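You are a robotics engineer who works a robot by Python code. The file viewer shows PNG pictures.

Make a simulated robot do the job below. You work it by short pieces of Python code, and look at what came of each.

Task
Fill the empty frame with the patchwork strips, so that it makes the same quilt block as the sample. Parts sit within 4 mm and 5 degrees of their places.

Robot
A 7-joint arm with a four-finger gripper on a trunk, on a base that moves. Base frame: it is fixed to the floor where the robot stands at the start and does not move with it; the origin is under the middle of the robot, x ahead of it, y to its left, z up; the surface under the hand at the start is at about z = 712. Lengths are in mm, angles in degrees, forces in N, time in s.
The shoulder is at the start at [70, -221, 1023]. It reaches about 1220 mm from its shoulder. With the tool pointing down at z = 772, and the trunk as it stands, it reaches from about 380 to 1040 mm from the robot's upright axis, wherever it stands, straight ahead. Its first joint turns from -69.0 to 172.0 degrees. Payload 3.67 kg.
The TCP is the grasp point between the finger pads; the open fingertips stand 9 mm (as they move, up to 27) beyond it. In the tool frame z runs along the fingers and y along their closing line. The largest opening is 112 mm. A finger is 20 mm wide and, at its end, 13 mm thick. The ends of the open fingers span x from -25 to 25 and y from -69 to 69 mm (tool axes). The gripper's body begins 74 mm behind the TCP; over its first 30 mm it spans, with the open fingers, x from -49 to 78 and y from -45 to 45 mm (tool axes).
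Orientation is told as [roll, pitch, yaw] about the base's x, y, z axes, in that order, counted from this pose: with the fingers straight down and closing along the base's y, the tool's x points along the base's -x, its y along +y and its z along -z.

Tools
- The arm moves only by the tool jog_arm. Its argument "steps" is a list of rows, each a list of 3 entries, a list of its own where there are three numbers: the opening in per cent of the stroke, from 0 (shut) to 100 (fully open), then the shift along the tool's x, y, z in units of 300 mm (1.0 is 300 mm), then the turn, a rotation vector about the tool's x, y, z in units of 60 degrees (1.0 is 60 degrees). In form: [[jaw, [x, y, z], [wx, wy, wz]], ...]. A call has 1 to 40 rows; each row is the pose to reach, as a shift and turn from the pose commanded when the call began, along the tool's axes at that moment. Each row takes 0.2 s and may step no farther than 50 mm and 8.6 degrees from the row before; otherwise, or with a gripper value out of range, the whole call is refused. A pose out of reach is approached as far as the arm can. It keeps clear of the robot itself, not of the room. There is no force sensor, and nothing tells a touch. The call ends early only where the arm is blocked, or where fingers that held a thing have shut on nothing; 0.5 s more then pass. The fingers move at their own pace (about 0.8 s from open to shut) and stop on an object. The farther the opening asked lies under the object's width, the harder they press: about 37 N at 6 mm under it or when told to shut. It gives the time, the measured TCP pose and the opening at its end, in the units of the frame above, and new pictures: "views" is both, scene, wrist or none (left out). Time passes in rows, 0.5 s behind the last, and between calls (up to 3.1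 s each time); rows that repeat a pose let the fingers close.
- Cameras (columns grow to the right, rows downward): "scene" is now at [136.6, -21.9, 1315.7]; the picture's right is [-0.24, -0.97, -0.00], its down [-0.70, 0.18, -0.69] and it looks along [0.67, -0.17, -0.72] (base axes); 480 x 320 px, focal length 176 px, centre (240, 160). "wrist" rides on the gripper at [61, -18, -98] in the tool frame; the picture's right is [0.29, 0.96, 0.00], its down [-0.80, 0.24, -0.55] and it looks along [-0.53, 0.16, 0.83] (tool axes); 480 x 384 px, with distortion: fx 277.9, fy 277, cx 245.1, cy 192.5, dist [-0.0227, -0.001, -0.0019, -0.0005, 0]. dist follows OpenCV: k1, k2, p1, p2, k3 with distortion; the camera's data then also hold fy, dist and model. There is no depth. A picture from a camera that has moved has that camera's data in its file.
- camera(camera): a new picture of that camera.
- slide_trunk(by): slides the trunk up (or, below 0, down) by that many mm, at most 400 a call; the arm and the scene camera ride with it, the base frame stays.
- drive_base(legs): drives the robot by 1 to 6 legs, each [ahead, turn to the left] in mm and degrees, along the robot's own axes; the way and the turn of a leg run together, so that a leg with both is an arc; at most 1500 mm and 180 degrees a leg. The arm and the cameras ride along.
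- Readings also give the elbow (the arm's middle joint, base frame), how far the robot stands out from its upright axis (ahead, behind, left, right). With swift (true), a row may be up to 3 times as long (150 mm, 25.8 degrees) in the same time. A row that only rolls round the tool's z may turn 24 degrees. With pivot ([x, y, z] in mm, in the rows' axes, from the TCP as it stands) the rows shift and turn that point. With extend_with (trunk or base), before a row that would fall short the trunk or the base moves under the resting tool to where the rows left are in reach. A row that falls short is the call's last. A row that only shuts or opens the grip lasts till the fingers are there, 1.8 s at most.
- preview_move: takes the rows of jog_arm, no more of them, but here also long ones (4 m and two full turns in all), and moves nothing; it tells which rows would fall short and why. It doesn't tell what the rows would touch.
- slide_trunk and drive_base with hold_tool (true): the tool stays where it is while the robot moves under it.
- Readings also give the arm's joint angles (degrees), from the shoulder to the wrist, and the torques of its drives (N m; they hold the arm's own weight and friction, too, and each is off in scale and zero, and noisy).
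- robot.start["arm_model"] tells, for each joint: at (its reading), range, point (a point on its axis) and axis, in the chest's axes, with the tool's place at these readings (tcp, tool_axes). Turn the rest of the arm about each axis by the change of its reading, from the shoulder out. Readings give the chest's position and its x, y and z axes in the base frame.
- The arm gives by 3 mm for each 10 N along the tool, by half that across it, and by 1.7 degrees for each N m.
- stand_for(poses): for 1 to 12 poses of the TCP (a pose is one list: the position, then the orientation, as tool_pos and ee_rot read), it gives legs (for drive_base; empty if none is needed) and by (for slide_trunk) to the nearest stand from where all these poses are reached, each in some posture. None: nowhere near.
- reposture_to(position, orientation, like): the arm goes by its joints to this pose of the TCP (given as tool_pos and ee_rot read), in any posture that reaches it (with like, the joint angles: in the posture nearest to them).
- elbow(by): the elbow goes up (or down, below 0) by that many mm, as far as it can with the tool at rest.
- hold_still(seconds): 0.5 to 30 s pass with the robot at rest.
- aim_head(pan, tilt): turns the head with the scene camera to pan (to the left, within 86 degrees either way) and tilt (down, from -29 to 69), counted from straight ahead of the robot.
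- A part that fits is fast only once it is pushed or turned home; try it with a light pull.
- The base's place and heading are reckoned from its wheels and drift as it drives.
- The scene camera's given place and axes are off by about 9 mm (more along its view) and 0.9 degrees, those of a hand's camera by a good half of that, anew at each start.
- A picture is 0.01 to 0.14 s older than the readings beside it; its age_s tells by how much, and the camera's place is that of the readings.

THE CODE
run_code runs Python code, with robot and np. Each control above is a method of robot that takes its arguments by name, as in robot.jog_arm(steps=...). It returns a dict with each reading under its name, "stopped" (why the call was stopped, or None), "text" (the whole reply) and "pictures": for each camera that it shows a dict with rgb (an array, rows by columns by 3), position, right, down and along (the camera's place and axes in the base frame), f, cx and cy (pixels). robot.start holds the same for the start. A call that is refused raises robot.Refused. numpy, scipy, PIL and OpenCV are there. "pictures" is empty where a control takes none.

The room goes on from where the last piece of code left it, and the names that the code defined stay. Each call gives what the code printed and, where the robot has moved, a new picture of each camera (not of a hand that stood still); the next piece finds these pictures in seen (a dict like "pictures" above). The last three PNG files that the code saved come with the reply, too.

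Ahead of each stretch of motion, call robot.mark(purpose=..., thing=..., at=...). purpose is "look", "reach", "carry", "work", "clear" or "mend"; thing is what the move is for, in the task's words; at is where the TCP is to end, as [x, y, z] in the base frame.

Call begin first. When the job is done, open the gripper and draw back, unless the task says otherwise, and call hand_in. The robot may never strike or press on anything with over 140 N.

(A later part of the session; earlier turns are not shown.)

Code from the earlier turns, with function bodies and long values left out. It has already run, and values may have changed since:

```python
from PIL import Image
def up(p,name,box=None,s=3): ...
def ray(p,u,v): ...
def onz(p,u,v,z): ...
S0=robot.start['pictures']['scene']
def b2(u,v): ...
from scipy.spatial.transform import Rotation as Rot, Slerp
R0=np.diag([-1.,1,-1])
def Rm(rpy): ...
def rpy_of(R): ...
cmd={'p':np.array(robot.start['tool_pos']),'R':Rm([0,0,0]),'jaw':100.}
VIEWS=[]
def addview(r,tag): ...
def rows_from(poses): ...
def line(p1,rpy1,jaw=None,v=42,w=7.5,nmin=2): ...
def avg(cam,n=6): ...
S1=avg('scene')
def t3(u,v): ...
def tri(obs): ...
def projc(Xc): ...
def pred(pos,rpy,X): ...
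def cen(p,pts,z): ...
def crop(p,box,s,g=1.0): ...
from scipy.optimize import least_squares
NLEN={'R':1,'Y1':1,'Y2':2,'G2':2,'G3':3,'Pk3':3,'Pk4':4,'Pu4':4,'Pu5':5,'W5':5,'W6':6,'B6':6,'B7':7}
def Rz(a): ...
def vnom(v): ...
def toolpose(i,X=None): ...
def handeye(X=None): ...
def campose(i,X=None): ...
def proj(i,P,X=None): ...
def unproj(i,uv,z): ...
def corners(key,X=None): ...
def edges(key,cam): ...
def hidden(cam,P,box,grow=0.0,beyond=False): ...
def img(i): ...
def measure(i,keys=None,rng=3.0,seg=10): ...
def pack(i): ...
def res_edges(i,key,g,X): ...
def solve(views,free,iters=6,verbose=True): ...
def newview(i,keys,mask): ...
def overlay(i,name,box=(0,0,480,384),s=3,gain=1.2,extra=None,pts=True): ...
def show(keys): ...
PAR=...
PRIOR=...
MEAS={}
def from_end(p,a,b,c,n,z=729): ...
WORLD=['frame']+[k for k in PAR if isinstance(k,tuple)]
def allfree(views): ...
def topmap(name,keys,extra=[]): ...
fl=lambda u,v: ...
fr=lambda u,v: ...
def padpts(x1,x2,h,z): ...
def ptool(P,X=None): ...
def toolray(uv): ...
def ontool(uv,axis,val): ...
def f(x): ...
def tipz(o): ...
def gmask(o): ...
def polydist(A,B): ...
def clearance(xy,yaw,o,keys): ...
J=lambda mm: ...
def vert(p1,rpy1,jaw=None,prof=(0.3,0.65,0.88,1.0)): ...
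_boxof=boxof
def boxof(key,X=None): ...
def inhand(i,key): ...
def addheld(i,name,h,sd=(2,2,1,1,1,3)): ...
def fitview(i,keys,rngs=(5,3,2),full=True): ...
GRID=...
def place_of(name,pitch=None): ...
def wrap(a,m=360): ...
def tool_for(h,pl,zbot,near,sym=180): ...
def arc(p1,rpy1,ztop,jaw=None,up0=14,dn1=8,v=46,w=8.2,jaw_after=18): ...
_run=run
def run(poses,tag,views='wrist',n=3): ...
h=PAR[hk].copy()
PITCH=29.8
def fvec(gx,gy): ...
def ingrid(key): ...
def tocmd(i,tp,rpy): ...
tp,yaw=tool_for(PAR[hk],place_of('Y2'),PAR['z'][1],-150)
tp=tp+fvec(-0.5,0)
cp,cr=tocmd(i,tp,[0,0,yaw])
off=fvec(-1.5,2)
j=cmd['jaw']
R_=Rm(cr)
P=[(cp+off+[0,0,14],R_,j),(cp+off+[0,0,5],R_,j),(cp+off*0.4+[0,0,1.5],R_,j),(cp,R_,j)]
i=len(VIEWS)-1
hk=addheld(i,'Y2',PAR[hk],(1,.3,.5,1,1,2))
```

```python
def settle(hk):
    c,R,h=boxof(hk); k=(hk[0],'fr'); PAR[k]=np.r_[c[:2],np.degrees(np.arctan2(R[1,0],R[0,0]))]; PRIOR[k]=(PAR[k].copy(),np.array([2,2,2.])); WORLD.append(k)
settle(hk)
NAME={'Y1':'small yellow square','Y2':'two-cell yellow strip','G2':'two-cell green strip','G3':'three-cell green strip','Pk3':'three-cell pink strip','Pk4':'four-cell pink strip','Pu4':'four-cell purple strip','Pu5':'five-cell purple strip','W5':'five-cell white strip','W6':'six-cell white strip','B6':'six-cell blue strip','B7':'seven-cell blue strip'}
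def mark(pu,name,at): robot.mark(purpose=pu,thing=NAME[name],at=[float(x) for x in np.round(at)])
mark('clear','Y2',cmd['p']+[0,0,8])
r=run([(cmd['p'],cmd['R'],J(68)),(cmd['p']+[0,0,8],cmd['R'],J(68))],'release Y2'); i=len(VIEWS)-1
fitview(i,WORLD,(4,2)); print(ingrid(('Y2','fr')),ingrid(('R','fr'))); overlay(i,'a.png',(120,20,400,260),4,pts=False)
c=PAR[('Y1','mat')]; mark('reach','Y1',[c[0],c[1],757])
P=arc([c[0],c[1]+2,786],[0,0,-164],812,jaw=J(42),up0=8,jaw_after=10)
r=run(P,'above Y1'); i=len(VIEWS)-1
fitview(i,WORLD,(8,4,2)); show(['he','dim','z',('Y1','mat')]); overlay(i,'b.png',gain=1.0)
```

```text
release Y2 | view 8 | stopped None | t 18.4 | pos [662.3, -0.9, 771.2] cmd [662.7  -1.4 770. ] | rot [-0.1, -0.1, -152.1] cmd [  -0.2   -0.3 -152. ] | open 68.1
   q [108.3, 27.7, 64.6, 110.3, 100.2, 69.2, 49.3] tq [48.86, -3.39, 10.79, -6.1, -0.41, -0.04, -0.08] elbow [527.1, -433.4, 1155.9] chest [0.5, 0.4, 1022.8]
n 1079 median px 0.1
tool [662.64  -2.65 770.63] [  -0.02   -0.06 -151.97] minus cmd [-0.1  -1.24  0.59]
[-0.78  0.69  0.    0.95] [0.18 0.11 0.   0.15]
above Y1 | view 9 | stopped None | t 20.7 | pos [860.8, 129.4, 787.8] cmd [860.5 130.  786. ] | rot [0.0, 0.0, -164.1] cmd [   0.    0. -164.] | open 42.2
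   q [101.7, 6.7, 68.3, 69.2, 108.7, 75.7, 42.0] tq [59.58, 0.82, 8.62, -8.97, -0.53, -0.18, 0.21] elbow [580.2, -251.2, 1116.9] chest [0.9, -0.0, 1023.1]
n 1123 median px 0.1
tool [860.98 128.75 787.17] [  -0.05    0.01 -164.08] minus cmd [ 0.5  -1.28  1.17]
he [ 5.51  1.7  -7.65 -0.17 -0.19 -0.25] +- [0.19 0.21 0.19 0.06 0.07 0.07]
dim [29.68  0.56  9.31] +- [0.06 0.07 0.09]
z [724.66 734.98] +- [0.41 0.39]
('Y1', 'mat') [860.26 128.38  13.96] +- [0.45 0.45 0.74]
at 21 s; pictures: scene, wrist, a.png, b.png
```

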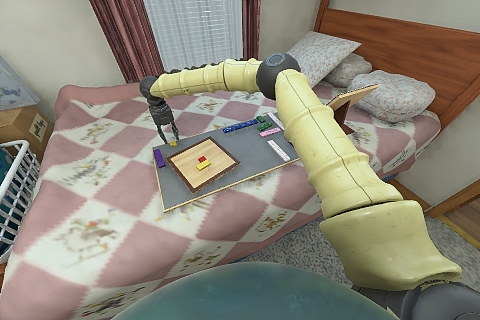

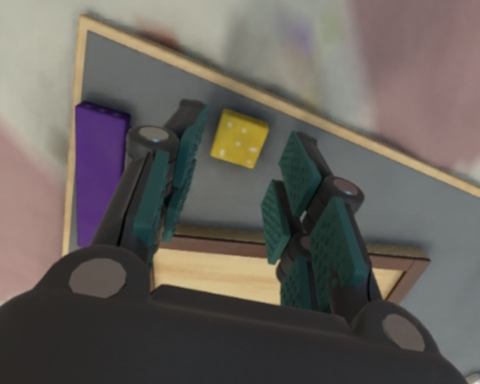

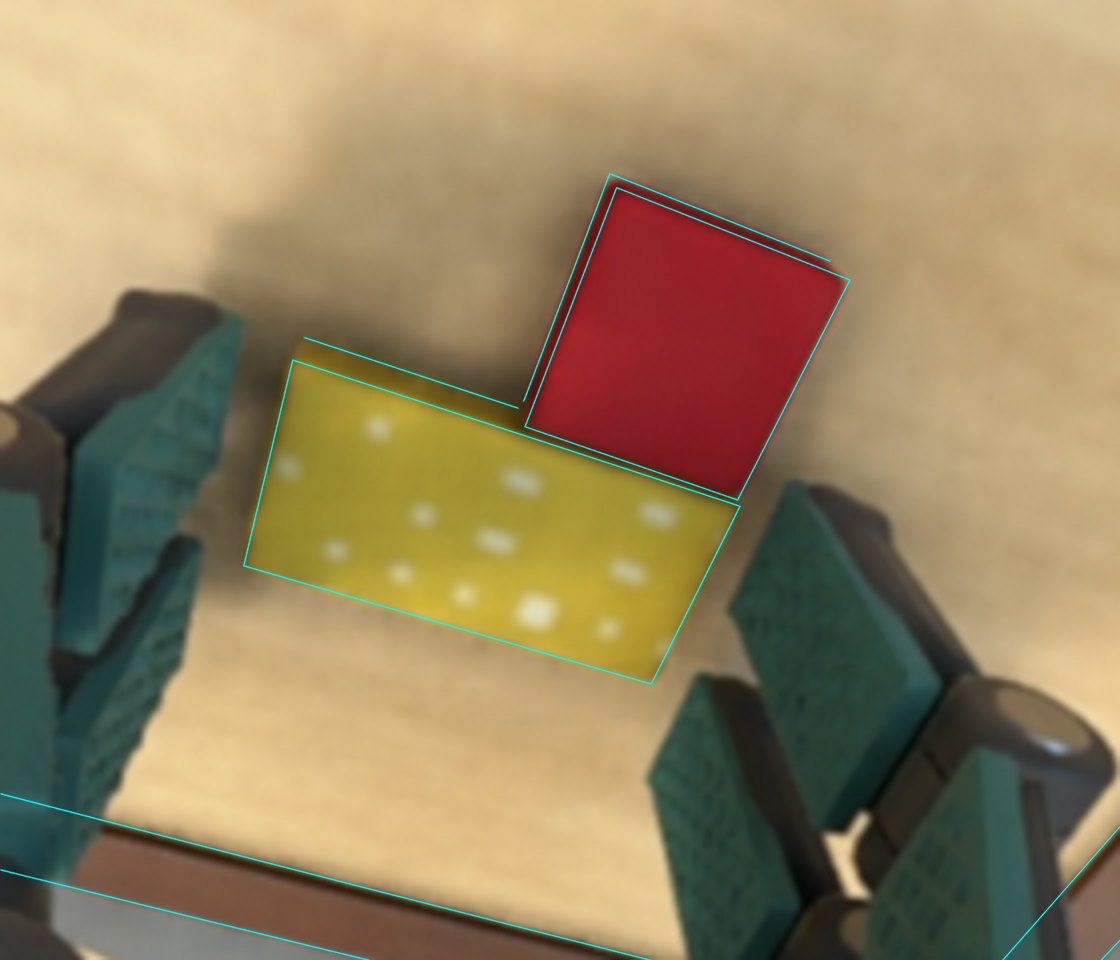

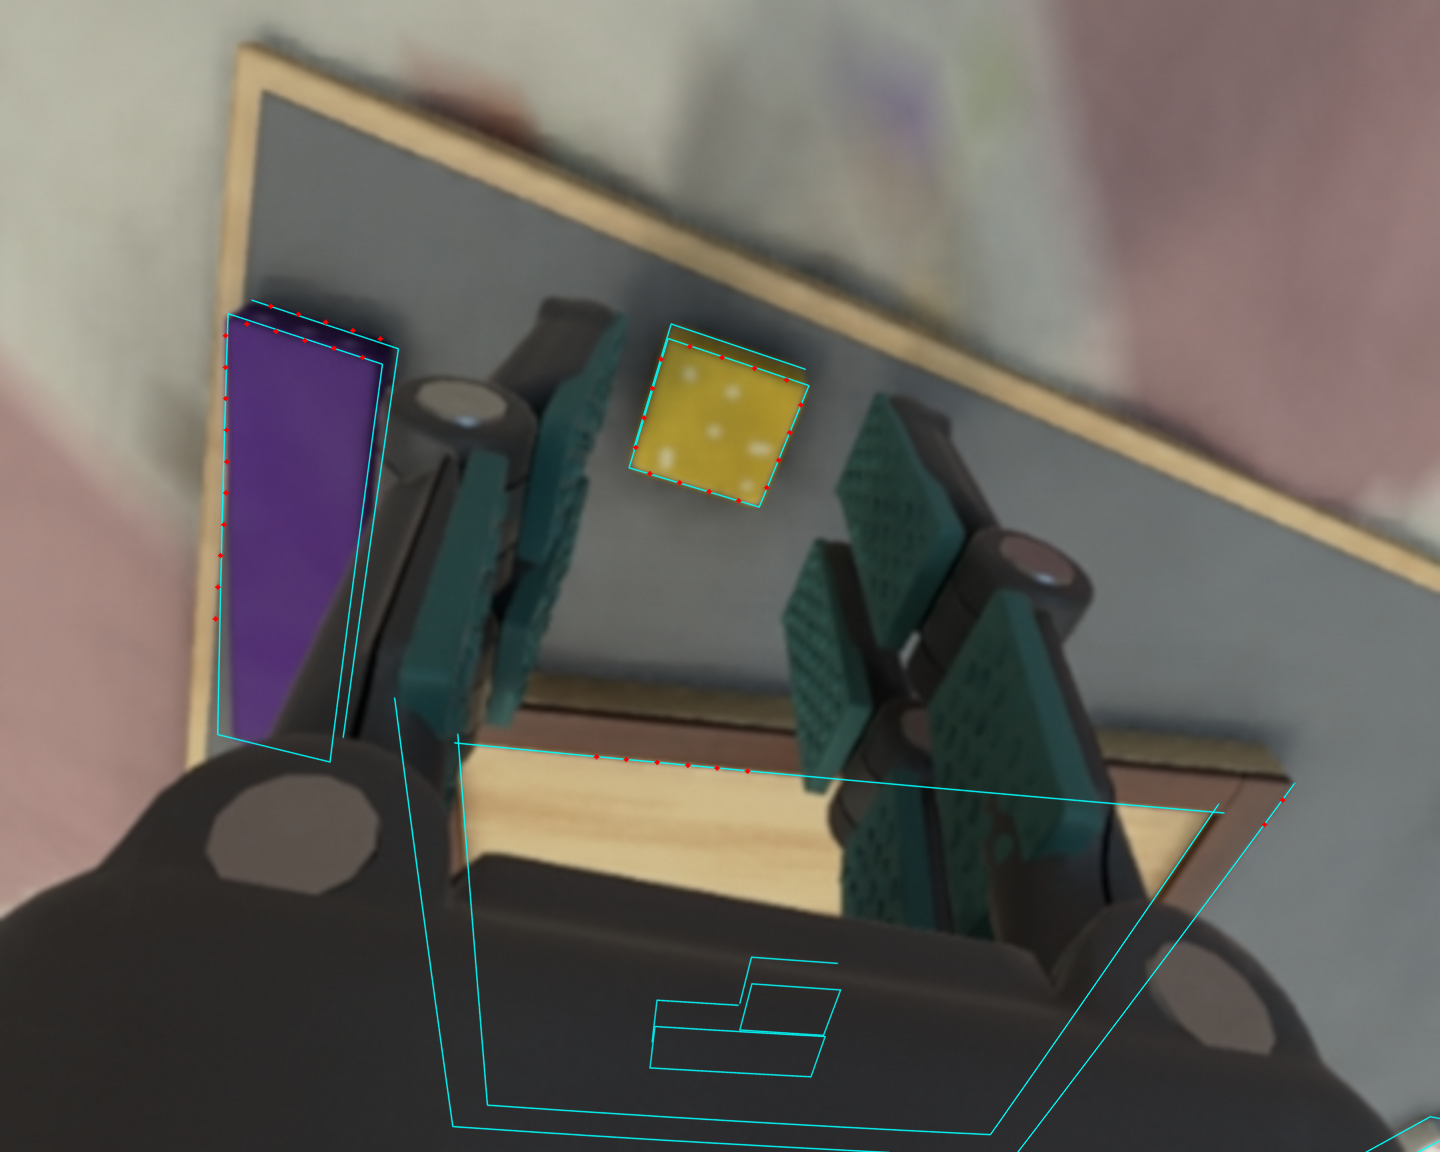

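```python
MEAS[9]=[m for m in MEAS[9] if m[0]!=('Pu4','mat')]
def grip(name,depth=4.5,ends=False,along=0,across=0,pre=None,dyaw=0):
    global hk,r,i
    i=len(VIEWS)-1; key=(name,'mat'); c,Rb,h=boxof(key); w=2*h[0 if ends else 1]
    yaw=cmd['yaw']+wrap(PAR[key][2]+(90 if ends else 0)-cmd['yaw'],90 if name=='Y1' else 180)+dyaw
    tp=c+Rb@[along,across,0]; tp[2]=c[2]+h[2]-depth+tipz(w); pre=pre or cmd['jaw']*1.121
    cl=clearance(tp[:2],yaw,pre,WORLD); print('grip at',tp.round(1),round(yaw,1),cl); assert min(cl.values())>1.5
    cp,cr=tocmd(i,tp,[0,0,yaw]); mark('reach',name,tp)
    P=vert(cp,cr,J(pre),prof=(0.4,0.8,1.0)); P+=[P[-1][:2]+(J(w-5.5),)]
    r=run(P,'grip '+name); i=len(VIEWS)-1
    WORLD.remove(key); PAR.setdefault(('v',i),np.zeros(6)); h0=inhand(i,key); h0[1]=0
    hk=addheld(i,name,h0,(1,.4,1,1,.5,2)); fitview(i,WORLD+[hk],(4,2)); show([hk])
    print('grip depth',(tipz(w)-(toolpose(i)[0][2]-c[2]-h[2])).round(2))
grip('Y1'); overlay(i,'a.png',(120,60,380,280),5,pts=False,gain=1.4)
```

```text
grip at [860.3 128.4 756.1] -166.0 {('Y1', -1): 6.4, ('Y1', 1): 6.4}
grip Y1 | view 10 | stopped None | t 22.1 | pos [858.8, 128.5, 756.1] cmd [859.8 129.7 755. ] | rot [-0.2, -0.1, -165.8] cmd [   0.1   -0.  -166. ] | open 29.2
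   q [100.1, 6.6, 67.2, 69.4, 107.7, 73.8, 44.1] tq [60.18, -0.91, 8.63, -8.54, -0.5, -0.21, 0.18] elbow [587.0, -248.6, 1100.6] chest [0.9, -0.1, 1023.0]
n 1151 median px 0.1
tool [859.53 128.04 756.38] [  -0.24   -0.09 -165.8 ] minus cmd [-0.22 -1.62  1.4 ]
('Y1', 'held', 10) [  0.61   0.    25.93  -0.04  -0.23 180.15] +- [0.33 0.4  0.65 0.98 0.45 1.11]
grip depth 4.26
at 22 s; pictures: scene, wrist, a.png
```

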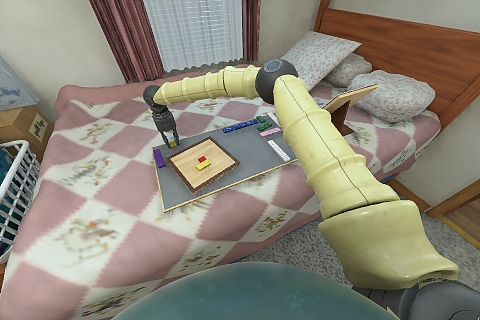

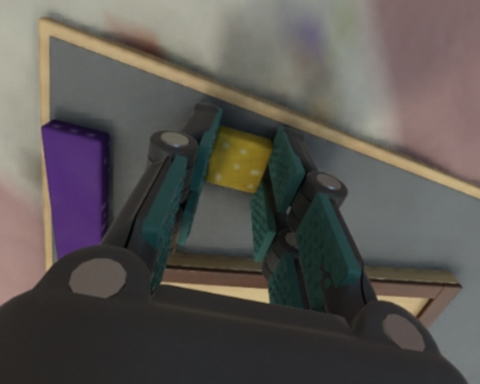

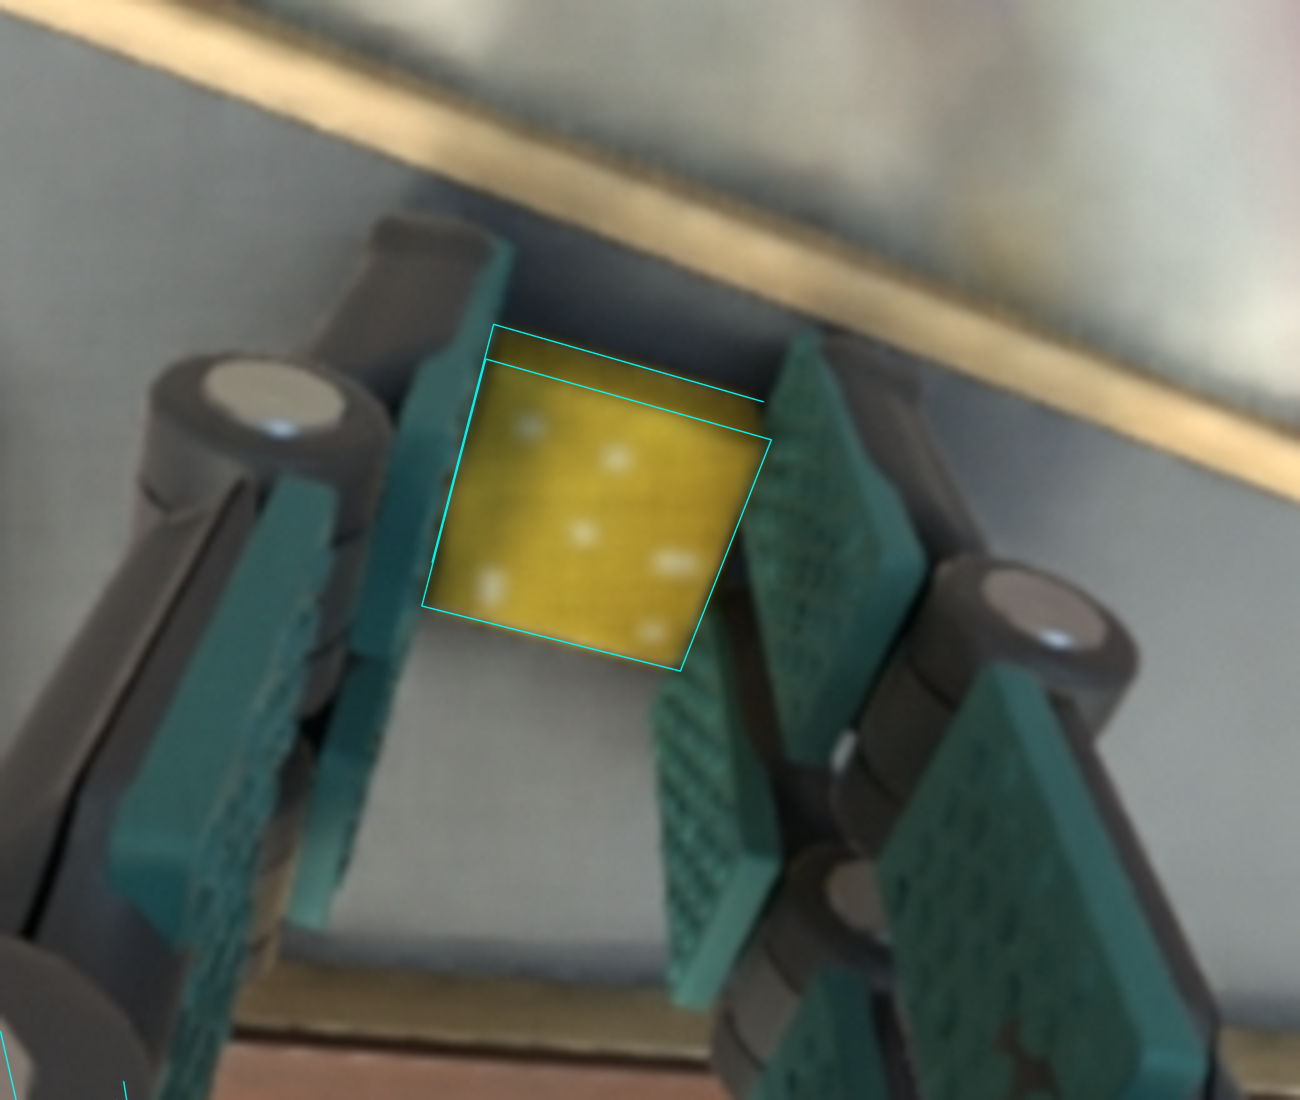

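```python
def zrel(o=29.2): return PAR['z'][1]+PAR['dim'][2]+1.2+tipz(o)
def carry(name,near,ztop=812,hov=14,sym=180,off=(0,0),P=None):
    global hk,r,i
    tp,yaw=tool_for(PAR[hk],place_of(name),PAR['z'][1],near,sym); tp[2]=zrel(r['opening'])
    P=P or arc(tp+fvec(*off)+[0,1.3,hov-1],[0,0,yaw],ztop)
    t=robot.preview_move(steps=rows_from(P))['text']; assert t.startswith('every row'),t
    mark('carry',name,tp); r=run(P,name+' above place'); relook(name,(6,4,2))
def relook(name,rngs=(4,2)):
    global hk,i
    i=len(VIEWS)-1; hk=addheld(i,name,PAR[hk],(1,.3,.5,1,.5,1)); PAR.setdefault(('v',i),np.zeros(6))
    fitview(i,WORLD+[hk],rngs); show(['z','frame',hk]); print('held',ingrid(hk)); report()
def report(): print({k[0]:ingrid(k)[[0,1,3]].tolist() for k in WORLD if k!='frame' and k[1].startswith('fr')})
carry('Y1',-155,805,sym=90,off=(1.5,-1.5)); overlay(i,'a.png',gain=1.1)
```

```text
Y1 above place | view 11 | stopped None | t 24.4 | pos [688.6, 29.2, 786.0] cmd [687.9  29.1 785.3] | rot [-0.1, 0.1, -154.8] cmd [   0.     0.  -154.9] | open 29.2
   q [108.1, 24.1, 66.2, 105.2, 102.5, 70.4, 50.2] tq [50.86, -2.61, 11.11, -7.86, -0.4, -0.16, 0.24] elbow [538.2, -401.2, 1160.0] chest [0.4, -0.2, 1022.2]
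n 1234 median px 0.1
tool [688.69  28.   786.2 ] [  -0.09    0.06 -154.84] minus cmd [ 0.8  -1.12  0.91]
z [724.45 734.99] +- [0.38 0.35]
frame [700.43  -0.81  25.26] +- [0.27 0.26 0.09]
('Y1', 'held', 11) [  0.72   0.    26.02  -0.01  -0.25 180.21] +- [0.25 0.3  0.45 0.97 0.49 0.87]
held [ 1.42 -2.42 20.51  0.11]
{'R': [0.16, 0.13, 0.15], 'Y2': [-0.84, 0.69, 0.98]}
at 24 s; pictures: scene, wrist, a.png
```

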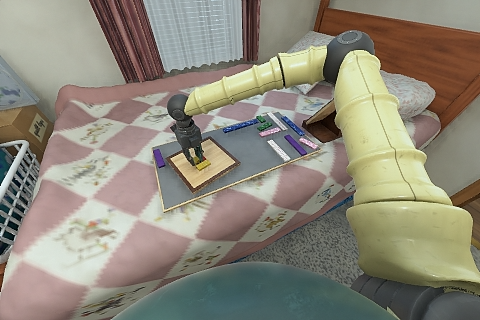

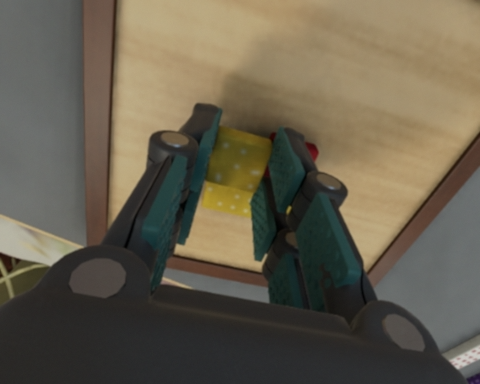

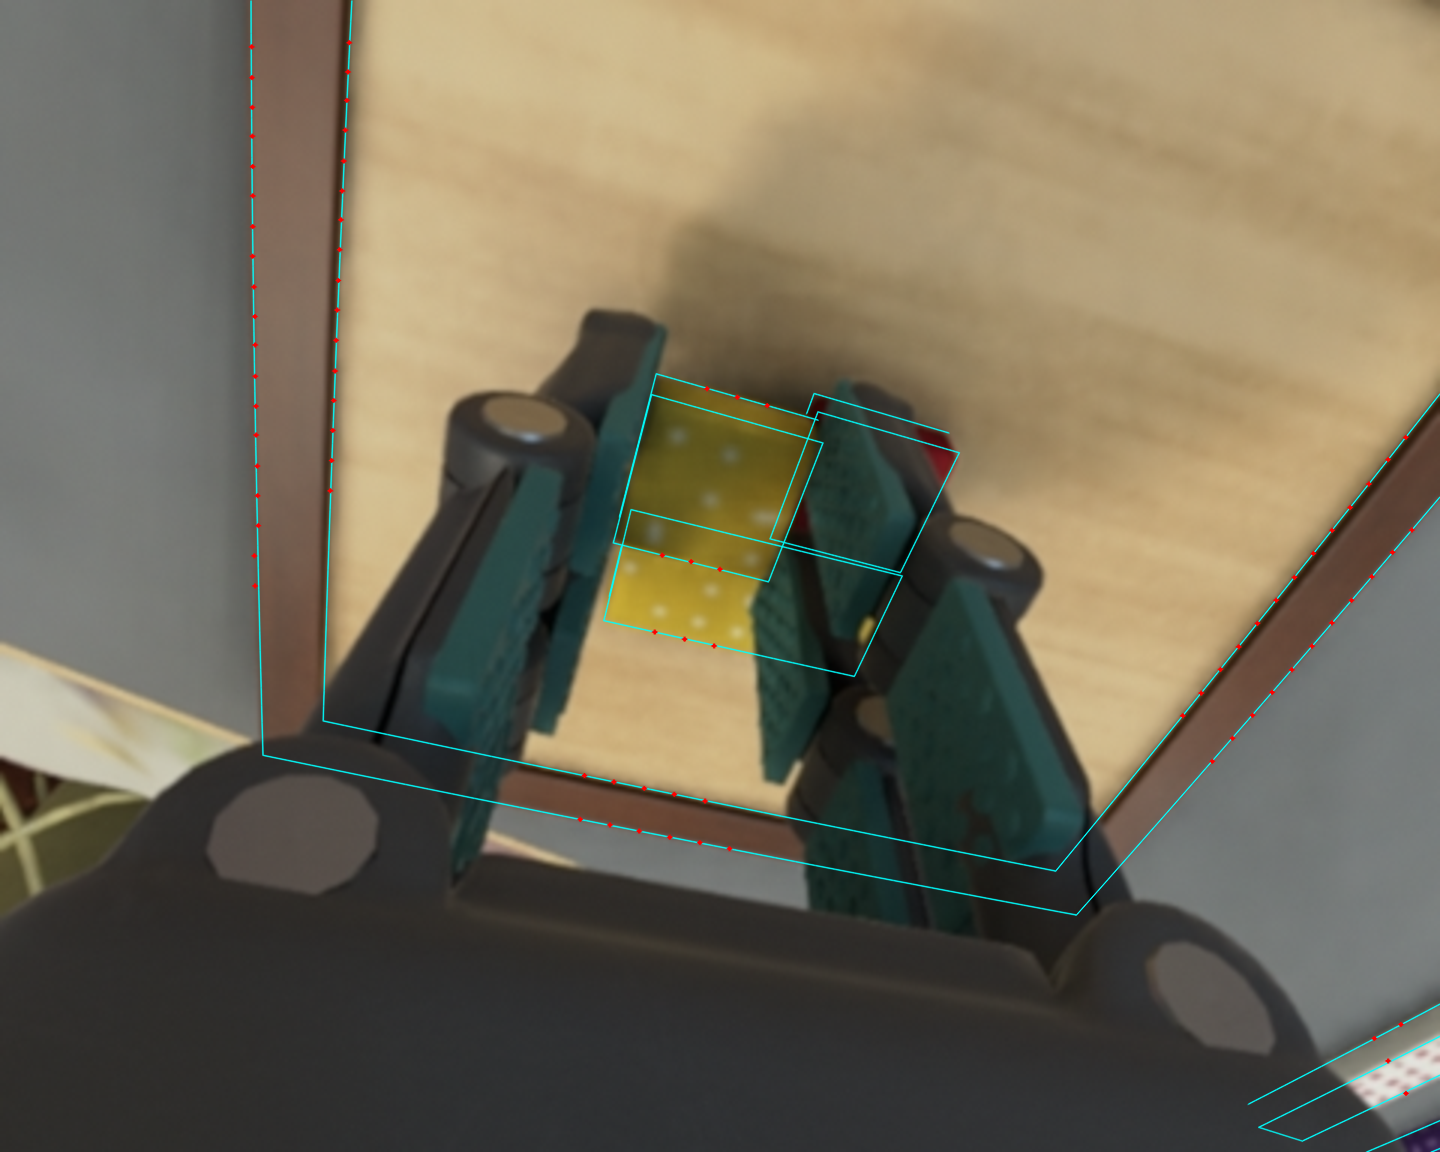

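```python
def lower(name,d=(0,0),off=(0,0),dz=0,dyaw=0):
    global r
    tp,yaw=tool_for(PAR[hk],place_of(name,PAR['dim'][0])+[0,0,dyaw],PAR['z'][1],cmd['yaw'],90); tp=tp+fvec(*d); tp[2]=zrel(r['opening'])+dz
    cp,cr=tocmd(i,tp,[0,0,yaw]); o=fvec(*off); j=cmd['jaw']; R_=Rm(cr)
    P=[(cp+o+[0,0,7],R_,j),(cp+o+[0,0,2],R_,j),(cp,R_,j)]
    r=run(P,name+' down'); relook(name)
lower('Y1',(0.3,0.1),(1.2,-1.2)); overlay(i,'a.png',(120,60,380,280),5,pts=False,gain=1.3)
```

```text
Y1 down | view 12 | stopped None | t 25.1 | pos [686.6, 28.6, 775.9] cmd [686.1  27.1 771.3] | rot [-0.2, 0.2, -154.8] cmd [   0.1   -0.1 -155. ] | open 29.2
   q [107.5, 24.0, 65.6, 105.4, 101.6, 69.6, 50.7] tq [45.27, -1.57, 4.3, -5.51, -0.25, 0.96, 0.07] elbow [537.8, -403.4, 1156.4] chest [0.1, 0.1, 1022.4]
n 1307 median px 0.1
tool [686.71  27.58 774.95] [   0.04    0.18 -154.8 ] minus cmd [0.62 0.5  3.62]
z [724.34 734.83] +- [0.37 0.33]
frame [700.4   -0.86  25.25] +- [0.25 0.24 0.09]
('Y1', 'held', 12) [  0.7    0.    26.     0.01  -0.25 180.25] +- [0.25 0.3  0.48 0.98 0.5  0.88]
held [ 1.85 -0.54  9.44  0.2 ]
{'R': [0.17, 0.17, 0.16], 'Y2': [-0.83, 0.74, 1.0]}
at 25 s; pictures: scene, wrist, a.png
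```

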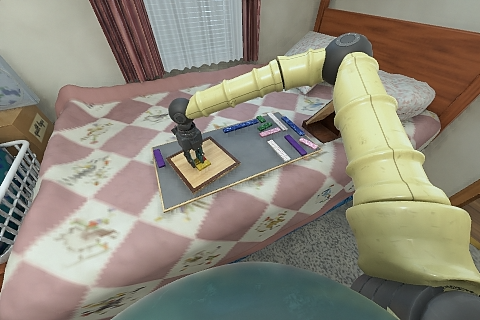

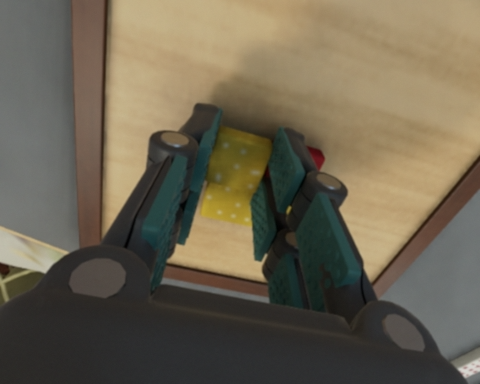

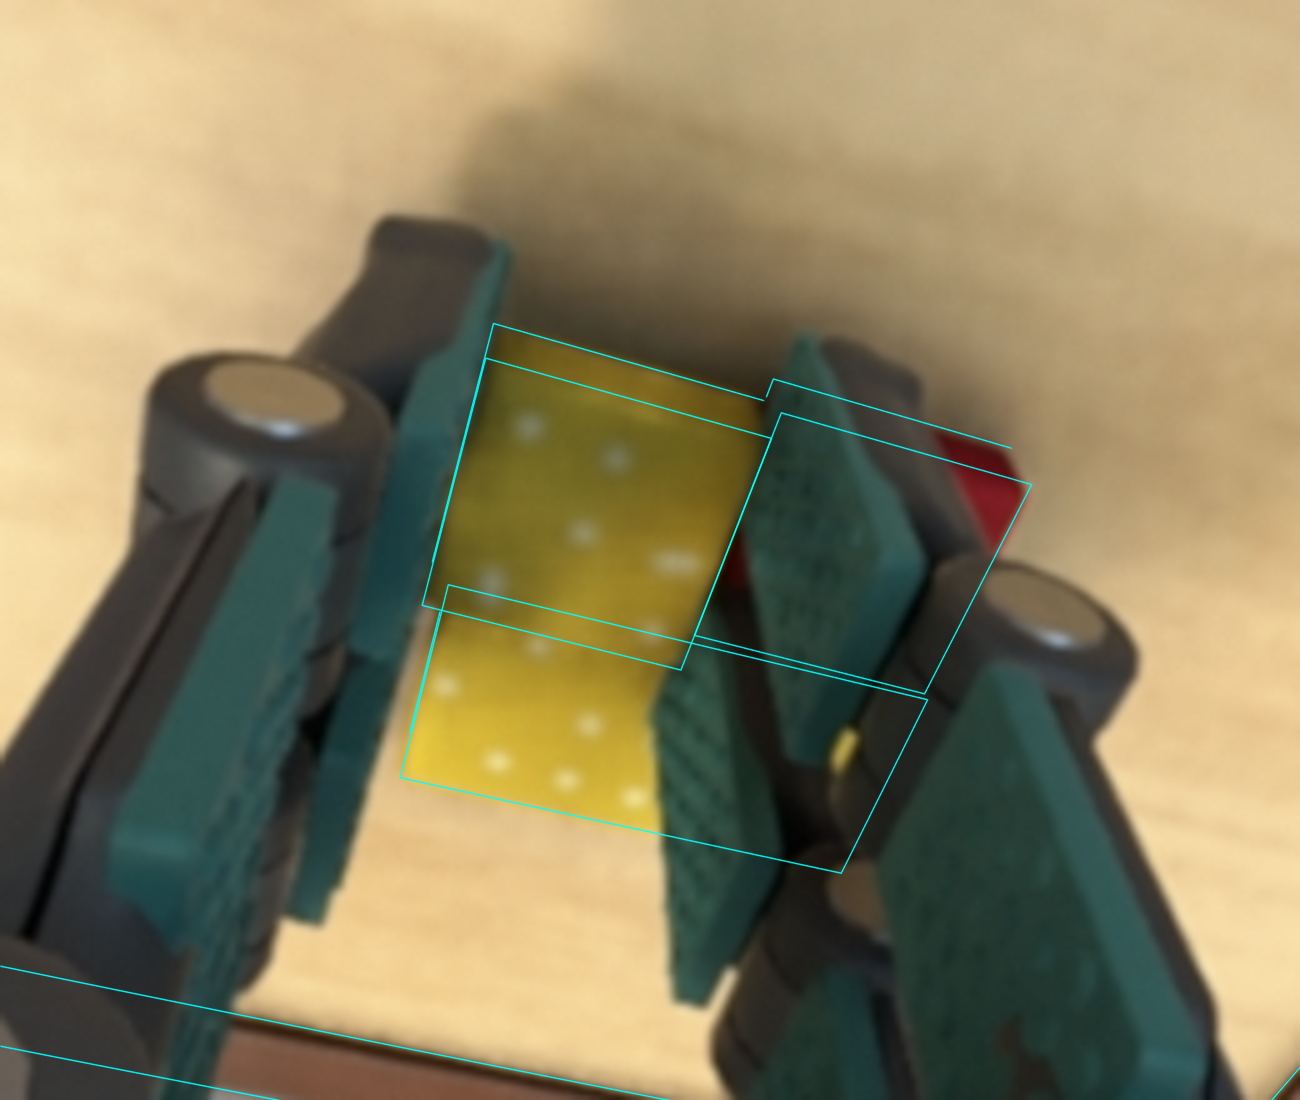

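```python
c5=lambda u,v:(120+(u+.5)/5-.5,60+(v+.5)/5-.5)
print(ontool([c5(512,243),c5(800,331)],0,24.8).round(1),ontool([c5(325,925),c5(650,712)],0,-24.8).round(1))
obs=[(112.1,-1,fl(378,75)),(112.1,1,fr(1320,112)),(29.2,-1,c5(378,222)),(29.2,1,c5(915,378)),(76.3,-1,t3(425,273)),(76.3,1,t3(1047,459))]
s=least_squares(lambda x:np.concatenate([ptool([x[0],sg*(o/2+x[1]),tipz(o)+x[2]])-uv for o,sg,uv in obs]),[24,13,0]); print(s.x.round(1),s.fun.round(1))
a=crop(VIEWS[8]['pic'],(115,75,205,175),8,1.8); b=crop(VIEWS[8]['pic'],(275,125,365,225),8,1.8)
o=Image.new('RGB',(a.width*2,a.height)); o.paste(a,(0,0)); o.paste(b,(a.width,0)); o.save('a.png')
crop(S0,(0,100,120,190),10,1.5).save('b.png')
crop(S1,(160,90,230,140),16,1.3).save('c.png')
```

```text
[[ 24.8 -14.8  27. ]
 [ 24.8  14.5  26.5]] [[-24.8 -16.1 -16.8]
 [-24.8  14.7  27.9]]
[24.8 12.1 -4.2] [ 0.1  0.3 -0.8 -0.6  1.1 -0.3  1.1  0.6 -0.3  0.3  0.9  0.1]
at 25 s; pictures: a.png, b.png, c.png
```

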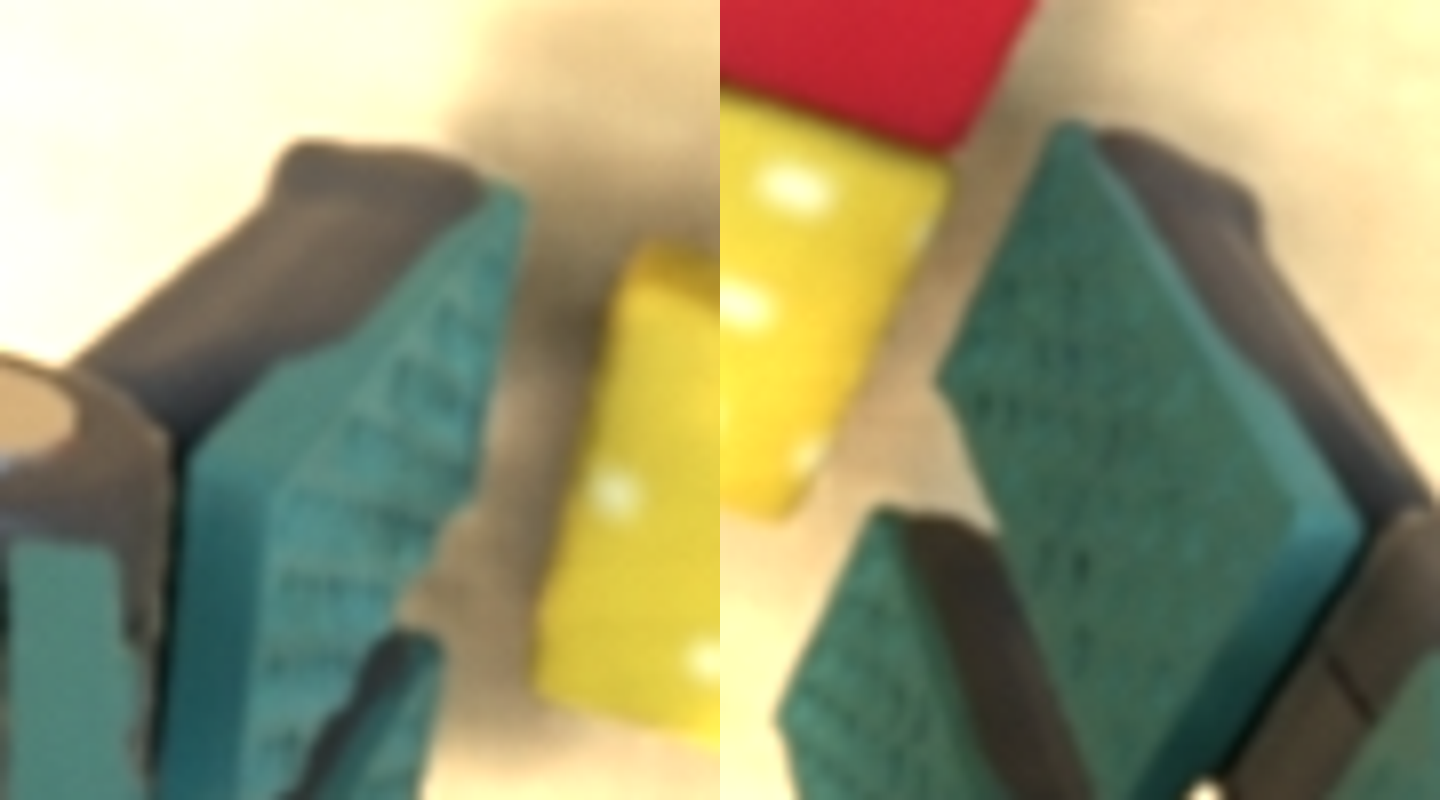

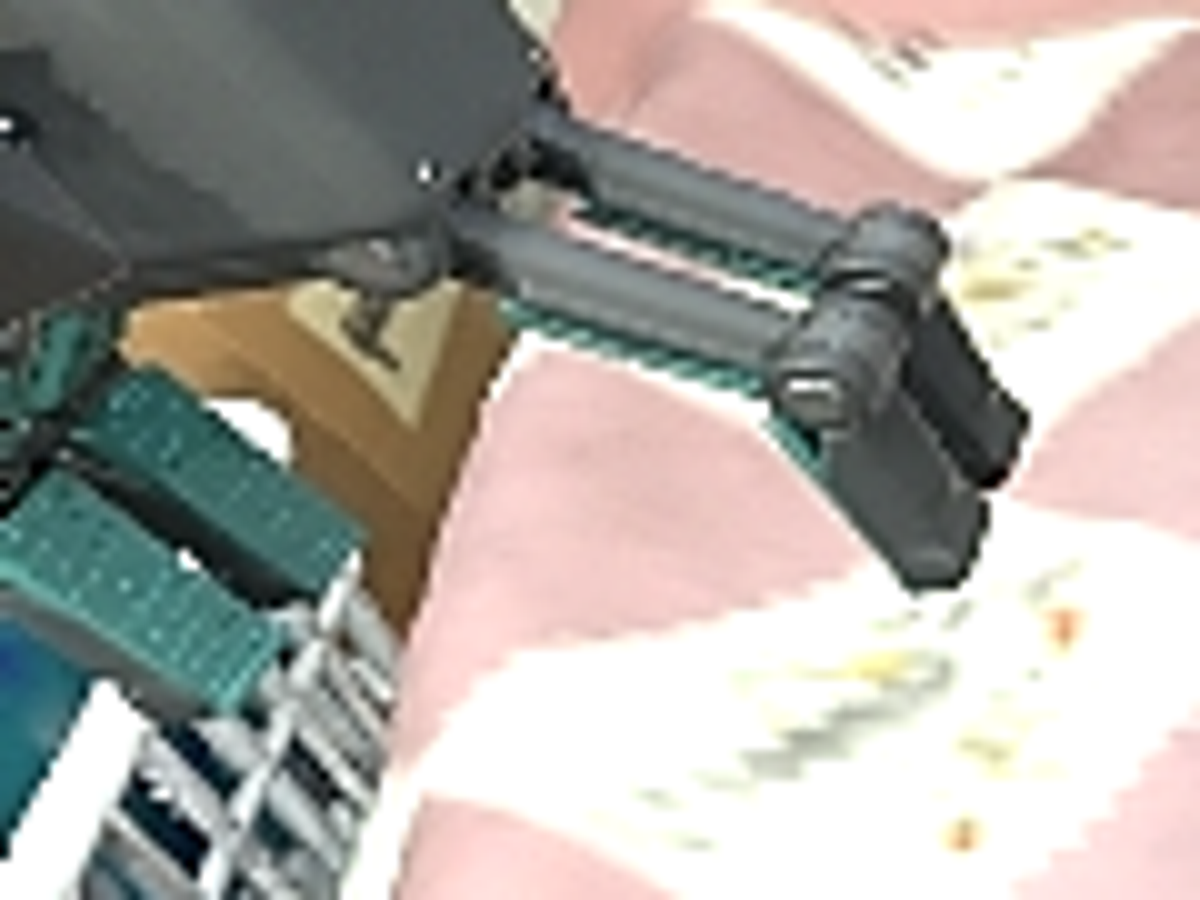

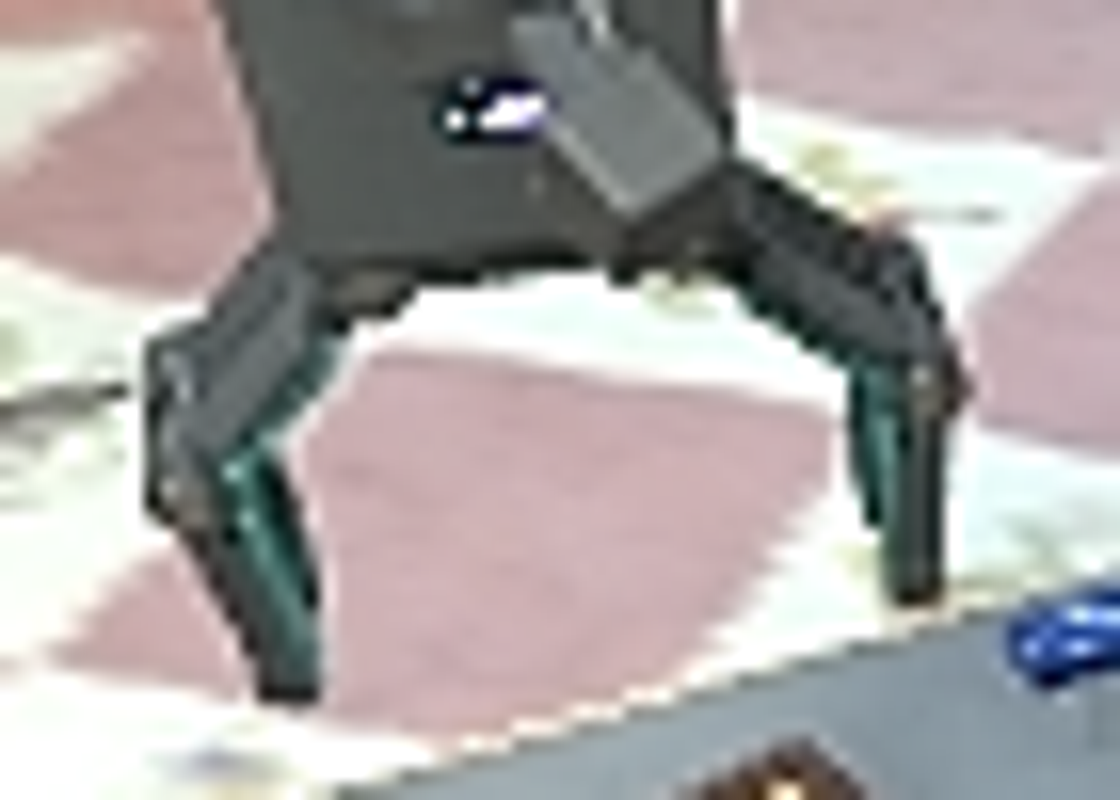

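```python
c0=cmd['p'].copy(); R_=cmd['R']; j=cmd['jaw']
mark('mend','Y1',c0+fvec(3,-3.5))
P=[(c0+fvec(1.5,-.6)+[0,0,4.5],R_,j),(c0+fvec(3,-3.5)+[0,0,4.5],R_,j),(c0+fvec(3,-3.5),R_,j)]
r=run(P,'Y1 retry'); relook('Y1'); overlay(i,'a.png',(120,60,380,280),5,pts=False,gain=1.3)
```

```text
Y1 retry | view 13 | stopped None | t 25.9 | pos [687.3, 30.6, 774.5] cmd [688.   31.3 771.3] | rot [-0.1, 0.1, -154.9] cmd [   0.1   -0.1 -155. ] | open 29.2
   q [107.5, 23.6, 65.6, 105.0, 101.8, 69.7, 50.7] tq [45.64, -4.53, 6.82, -6.29, -0.25, -0.36, 0.14] elbow [542.5, -398.8, 1154.3] chest [0.1, -0.4, 1022.3]
n 1380 median px 0.1
tool [687.98  29.77 774.76] [   0.04    0.04 -154.89] minus cmd [ 0.01 -1.51  3.43]
z [724.25 734.73] +- [0.36 0.32]
frame [700.36  -0.83  25.25] +- [0.25 0.23 0.09]
('Y1', 'held', 13) [  0.7    0.    25.91   0.08  -0.21 180.34] +- [0.25 0.3  0.48 0.98 0.5  0.88]
held [ 3.23 -2.57  9.44  0.2 ]
{'R': [0.18, 0.2, 0.17], 'Y2': [-0.83, 0.79, 1.03]}
at 26 s; pictures: scene, wrist, a.png
```

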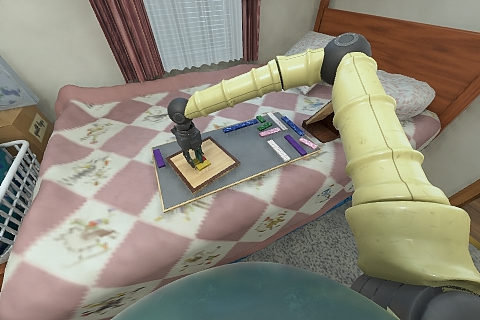

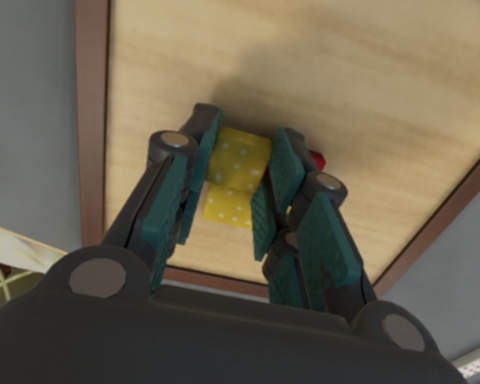

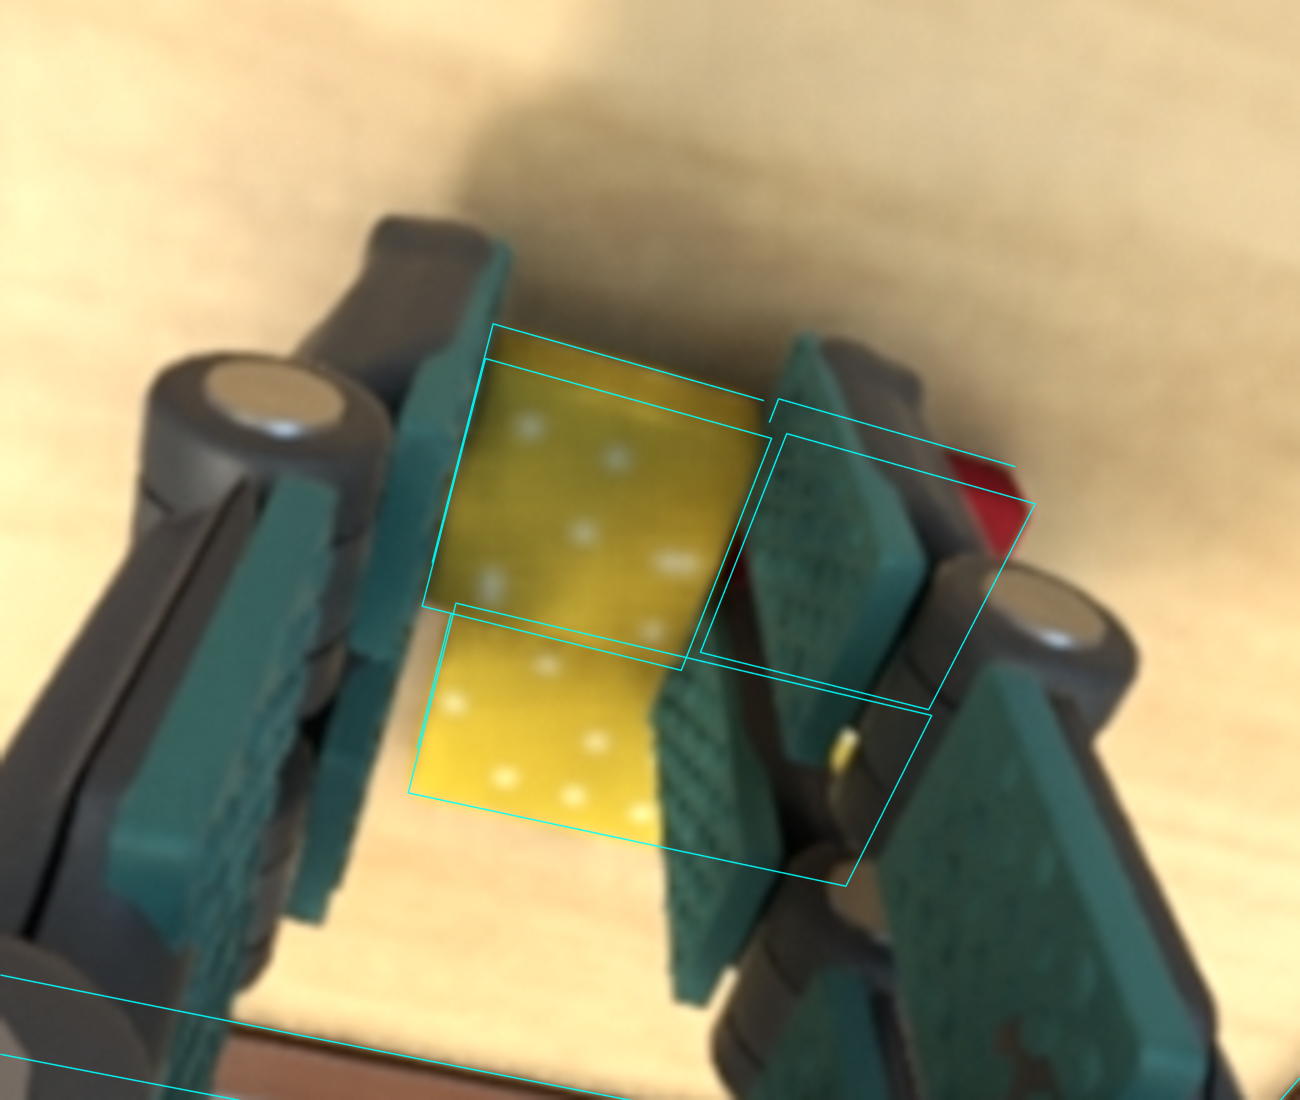

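```python
EXT=4.0
def zrel(o=29.2): return PAR['z'][1]+PAR['dim'][2]+0.7+EXT+tipz(o)
tp,yaw=tool_for(PAR[hk],place_of('Y1',PAR['dim'][0]),PAR['z'][1],cmd['yaw'],90); tp=tp+fvec(0.5,-0.1); tp[2]=zrel()
cp=tp-np.array([0.4,-1.3,0.7]); print(tp,cp)
mark('carry','Y1',tp)
r=run([(np.r_[cmd['p'][:2],cp[2]+0.3],R_,j),(cp,R_,j)],'Y1 centred'); relook('Y1')
g=ingrid(hk)
def release(name,o=37,up=8):
    global r,i
    settle(hk); mark('clear',name,cmd['p']+[0,0,up])
    r=run([(cmd['p'],cmd['R'],J(o)),(cmd['p']+[0,0,up],cmd['R'],J(o))],'release '+name); i=len(VIEWS)-1
    fitview(i,WORLD,(4,2)); report()
if 0<g[0]<1.3 and -0.9<g[1]<0.7:
    release('Y1')
overlay(i,'a.png',(120,60,380,280),5,pts=False,gain=1.1)
```

```text
[686.93436256  26.24071115 775.47618918] [686.53436256  27.54071115 774.77618918]
Y1 centred | view 14 | stopped None | t 26.6 | pos [684.9, 28.0, 774.5] cmd [686.5  27.5 774.8] | rot [0.0, 0.1, -154.8] cmd [   0.1   -0.1 -155. ] | open 29.2
   q [107.7, 24.0, 65.4, 105.5, 101.7, 69.7, 50.8] tq [51.13, -2.97, 9.76, -6.54, -0.43, -0.15, 0.1] elbow [541.7, -402.3, 1157.0] chest [0.4, -0.3, 1022.1]
n 1453 median px 0.1
tool [686.4   26.58 774.86] [   0.11    0.03 -154.85] minus cmd [-0.13 -0.96  0.08]
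z [724.22 734.74] +- [0.36 0.31]
frame [700.32  -0.77  25.24] +- [0.24 0.22 0.08]
('Y1', 'held', 14) [  0.73   0.    25.92   0.08  -0.22 180.34] +- [0.25 0.3  0.47 0.98 0.5  0.88]
held [0.91 0.18 9.52 0.25]
{'R': [0.18, 0.22, 0.16], 'Y2': [-0.83, 0.84, 1.04]}
release Y1 | view 15 | stopped None | t 28.1 | pos [686.7, 27.7, 782.3] cmd [686.5  27.5 782.8] | rot [-0.1, 0.0, -154.8] cmd [   0.1   -0.1 -155. ] | open 36.7
   q [108.2, 24.0, 65.8, 105.4, 102.4, 70.2, 50.5] tq [50.81, -3.86, 9.8, -7.62, -0.4, -0.08, 0.04] elbow [537.7, -402.2, 1161.1] chest [0.6, -0.2, 1022.2]
n 1548 median px 0.1
tool [687.43  26.87 783.15] [   0.06   -0.02 -154.89] minus cmd [ 0.9  -0.67  0.37]
{'R': [0.18, 0.24, 0.16], 'Y2': [-0.85, 0.87, 1.07], 'Y1': [0.71, 0.83, -0.19]}
at 28 s; pictures: scene, wrist, a.png
```

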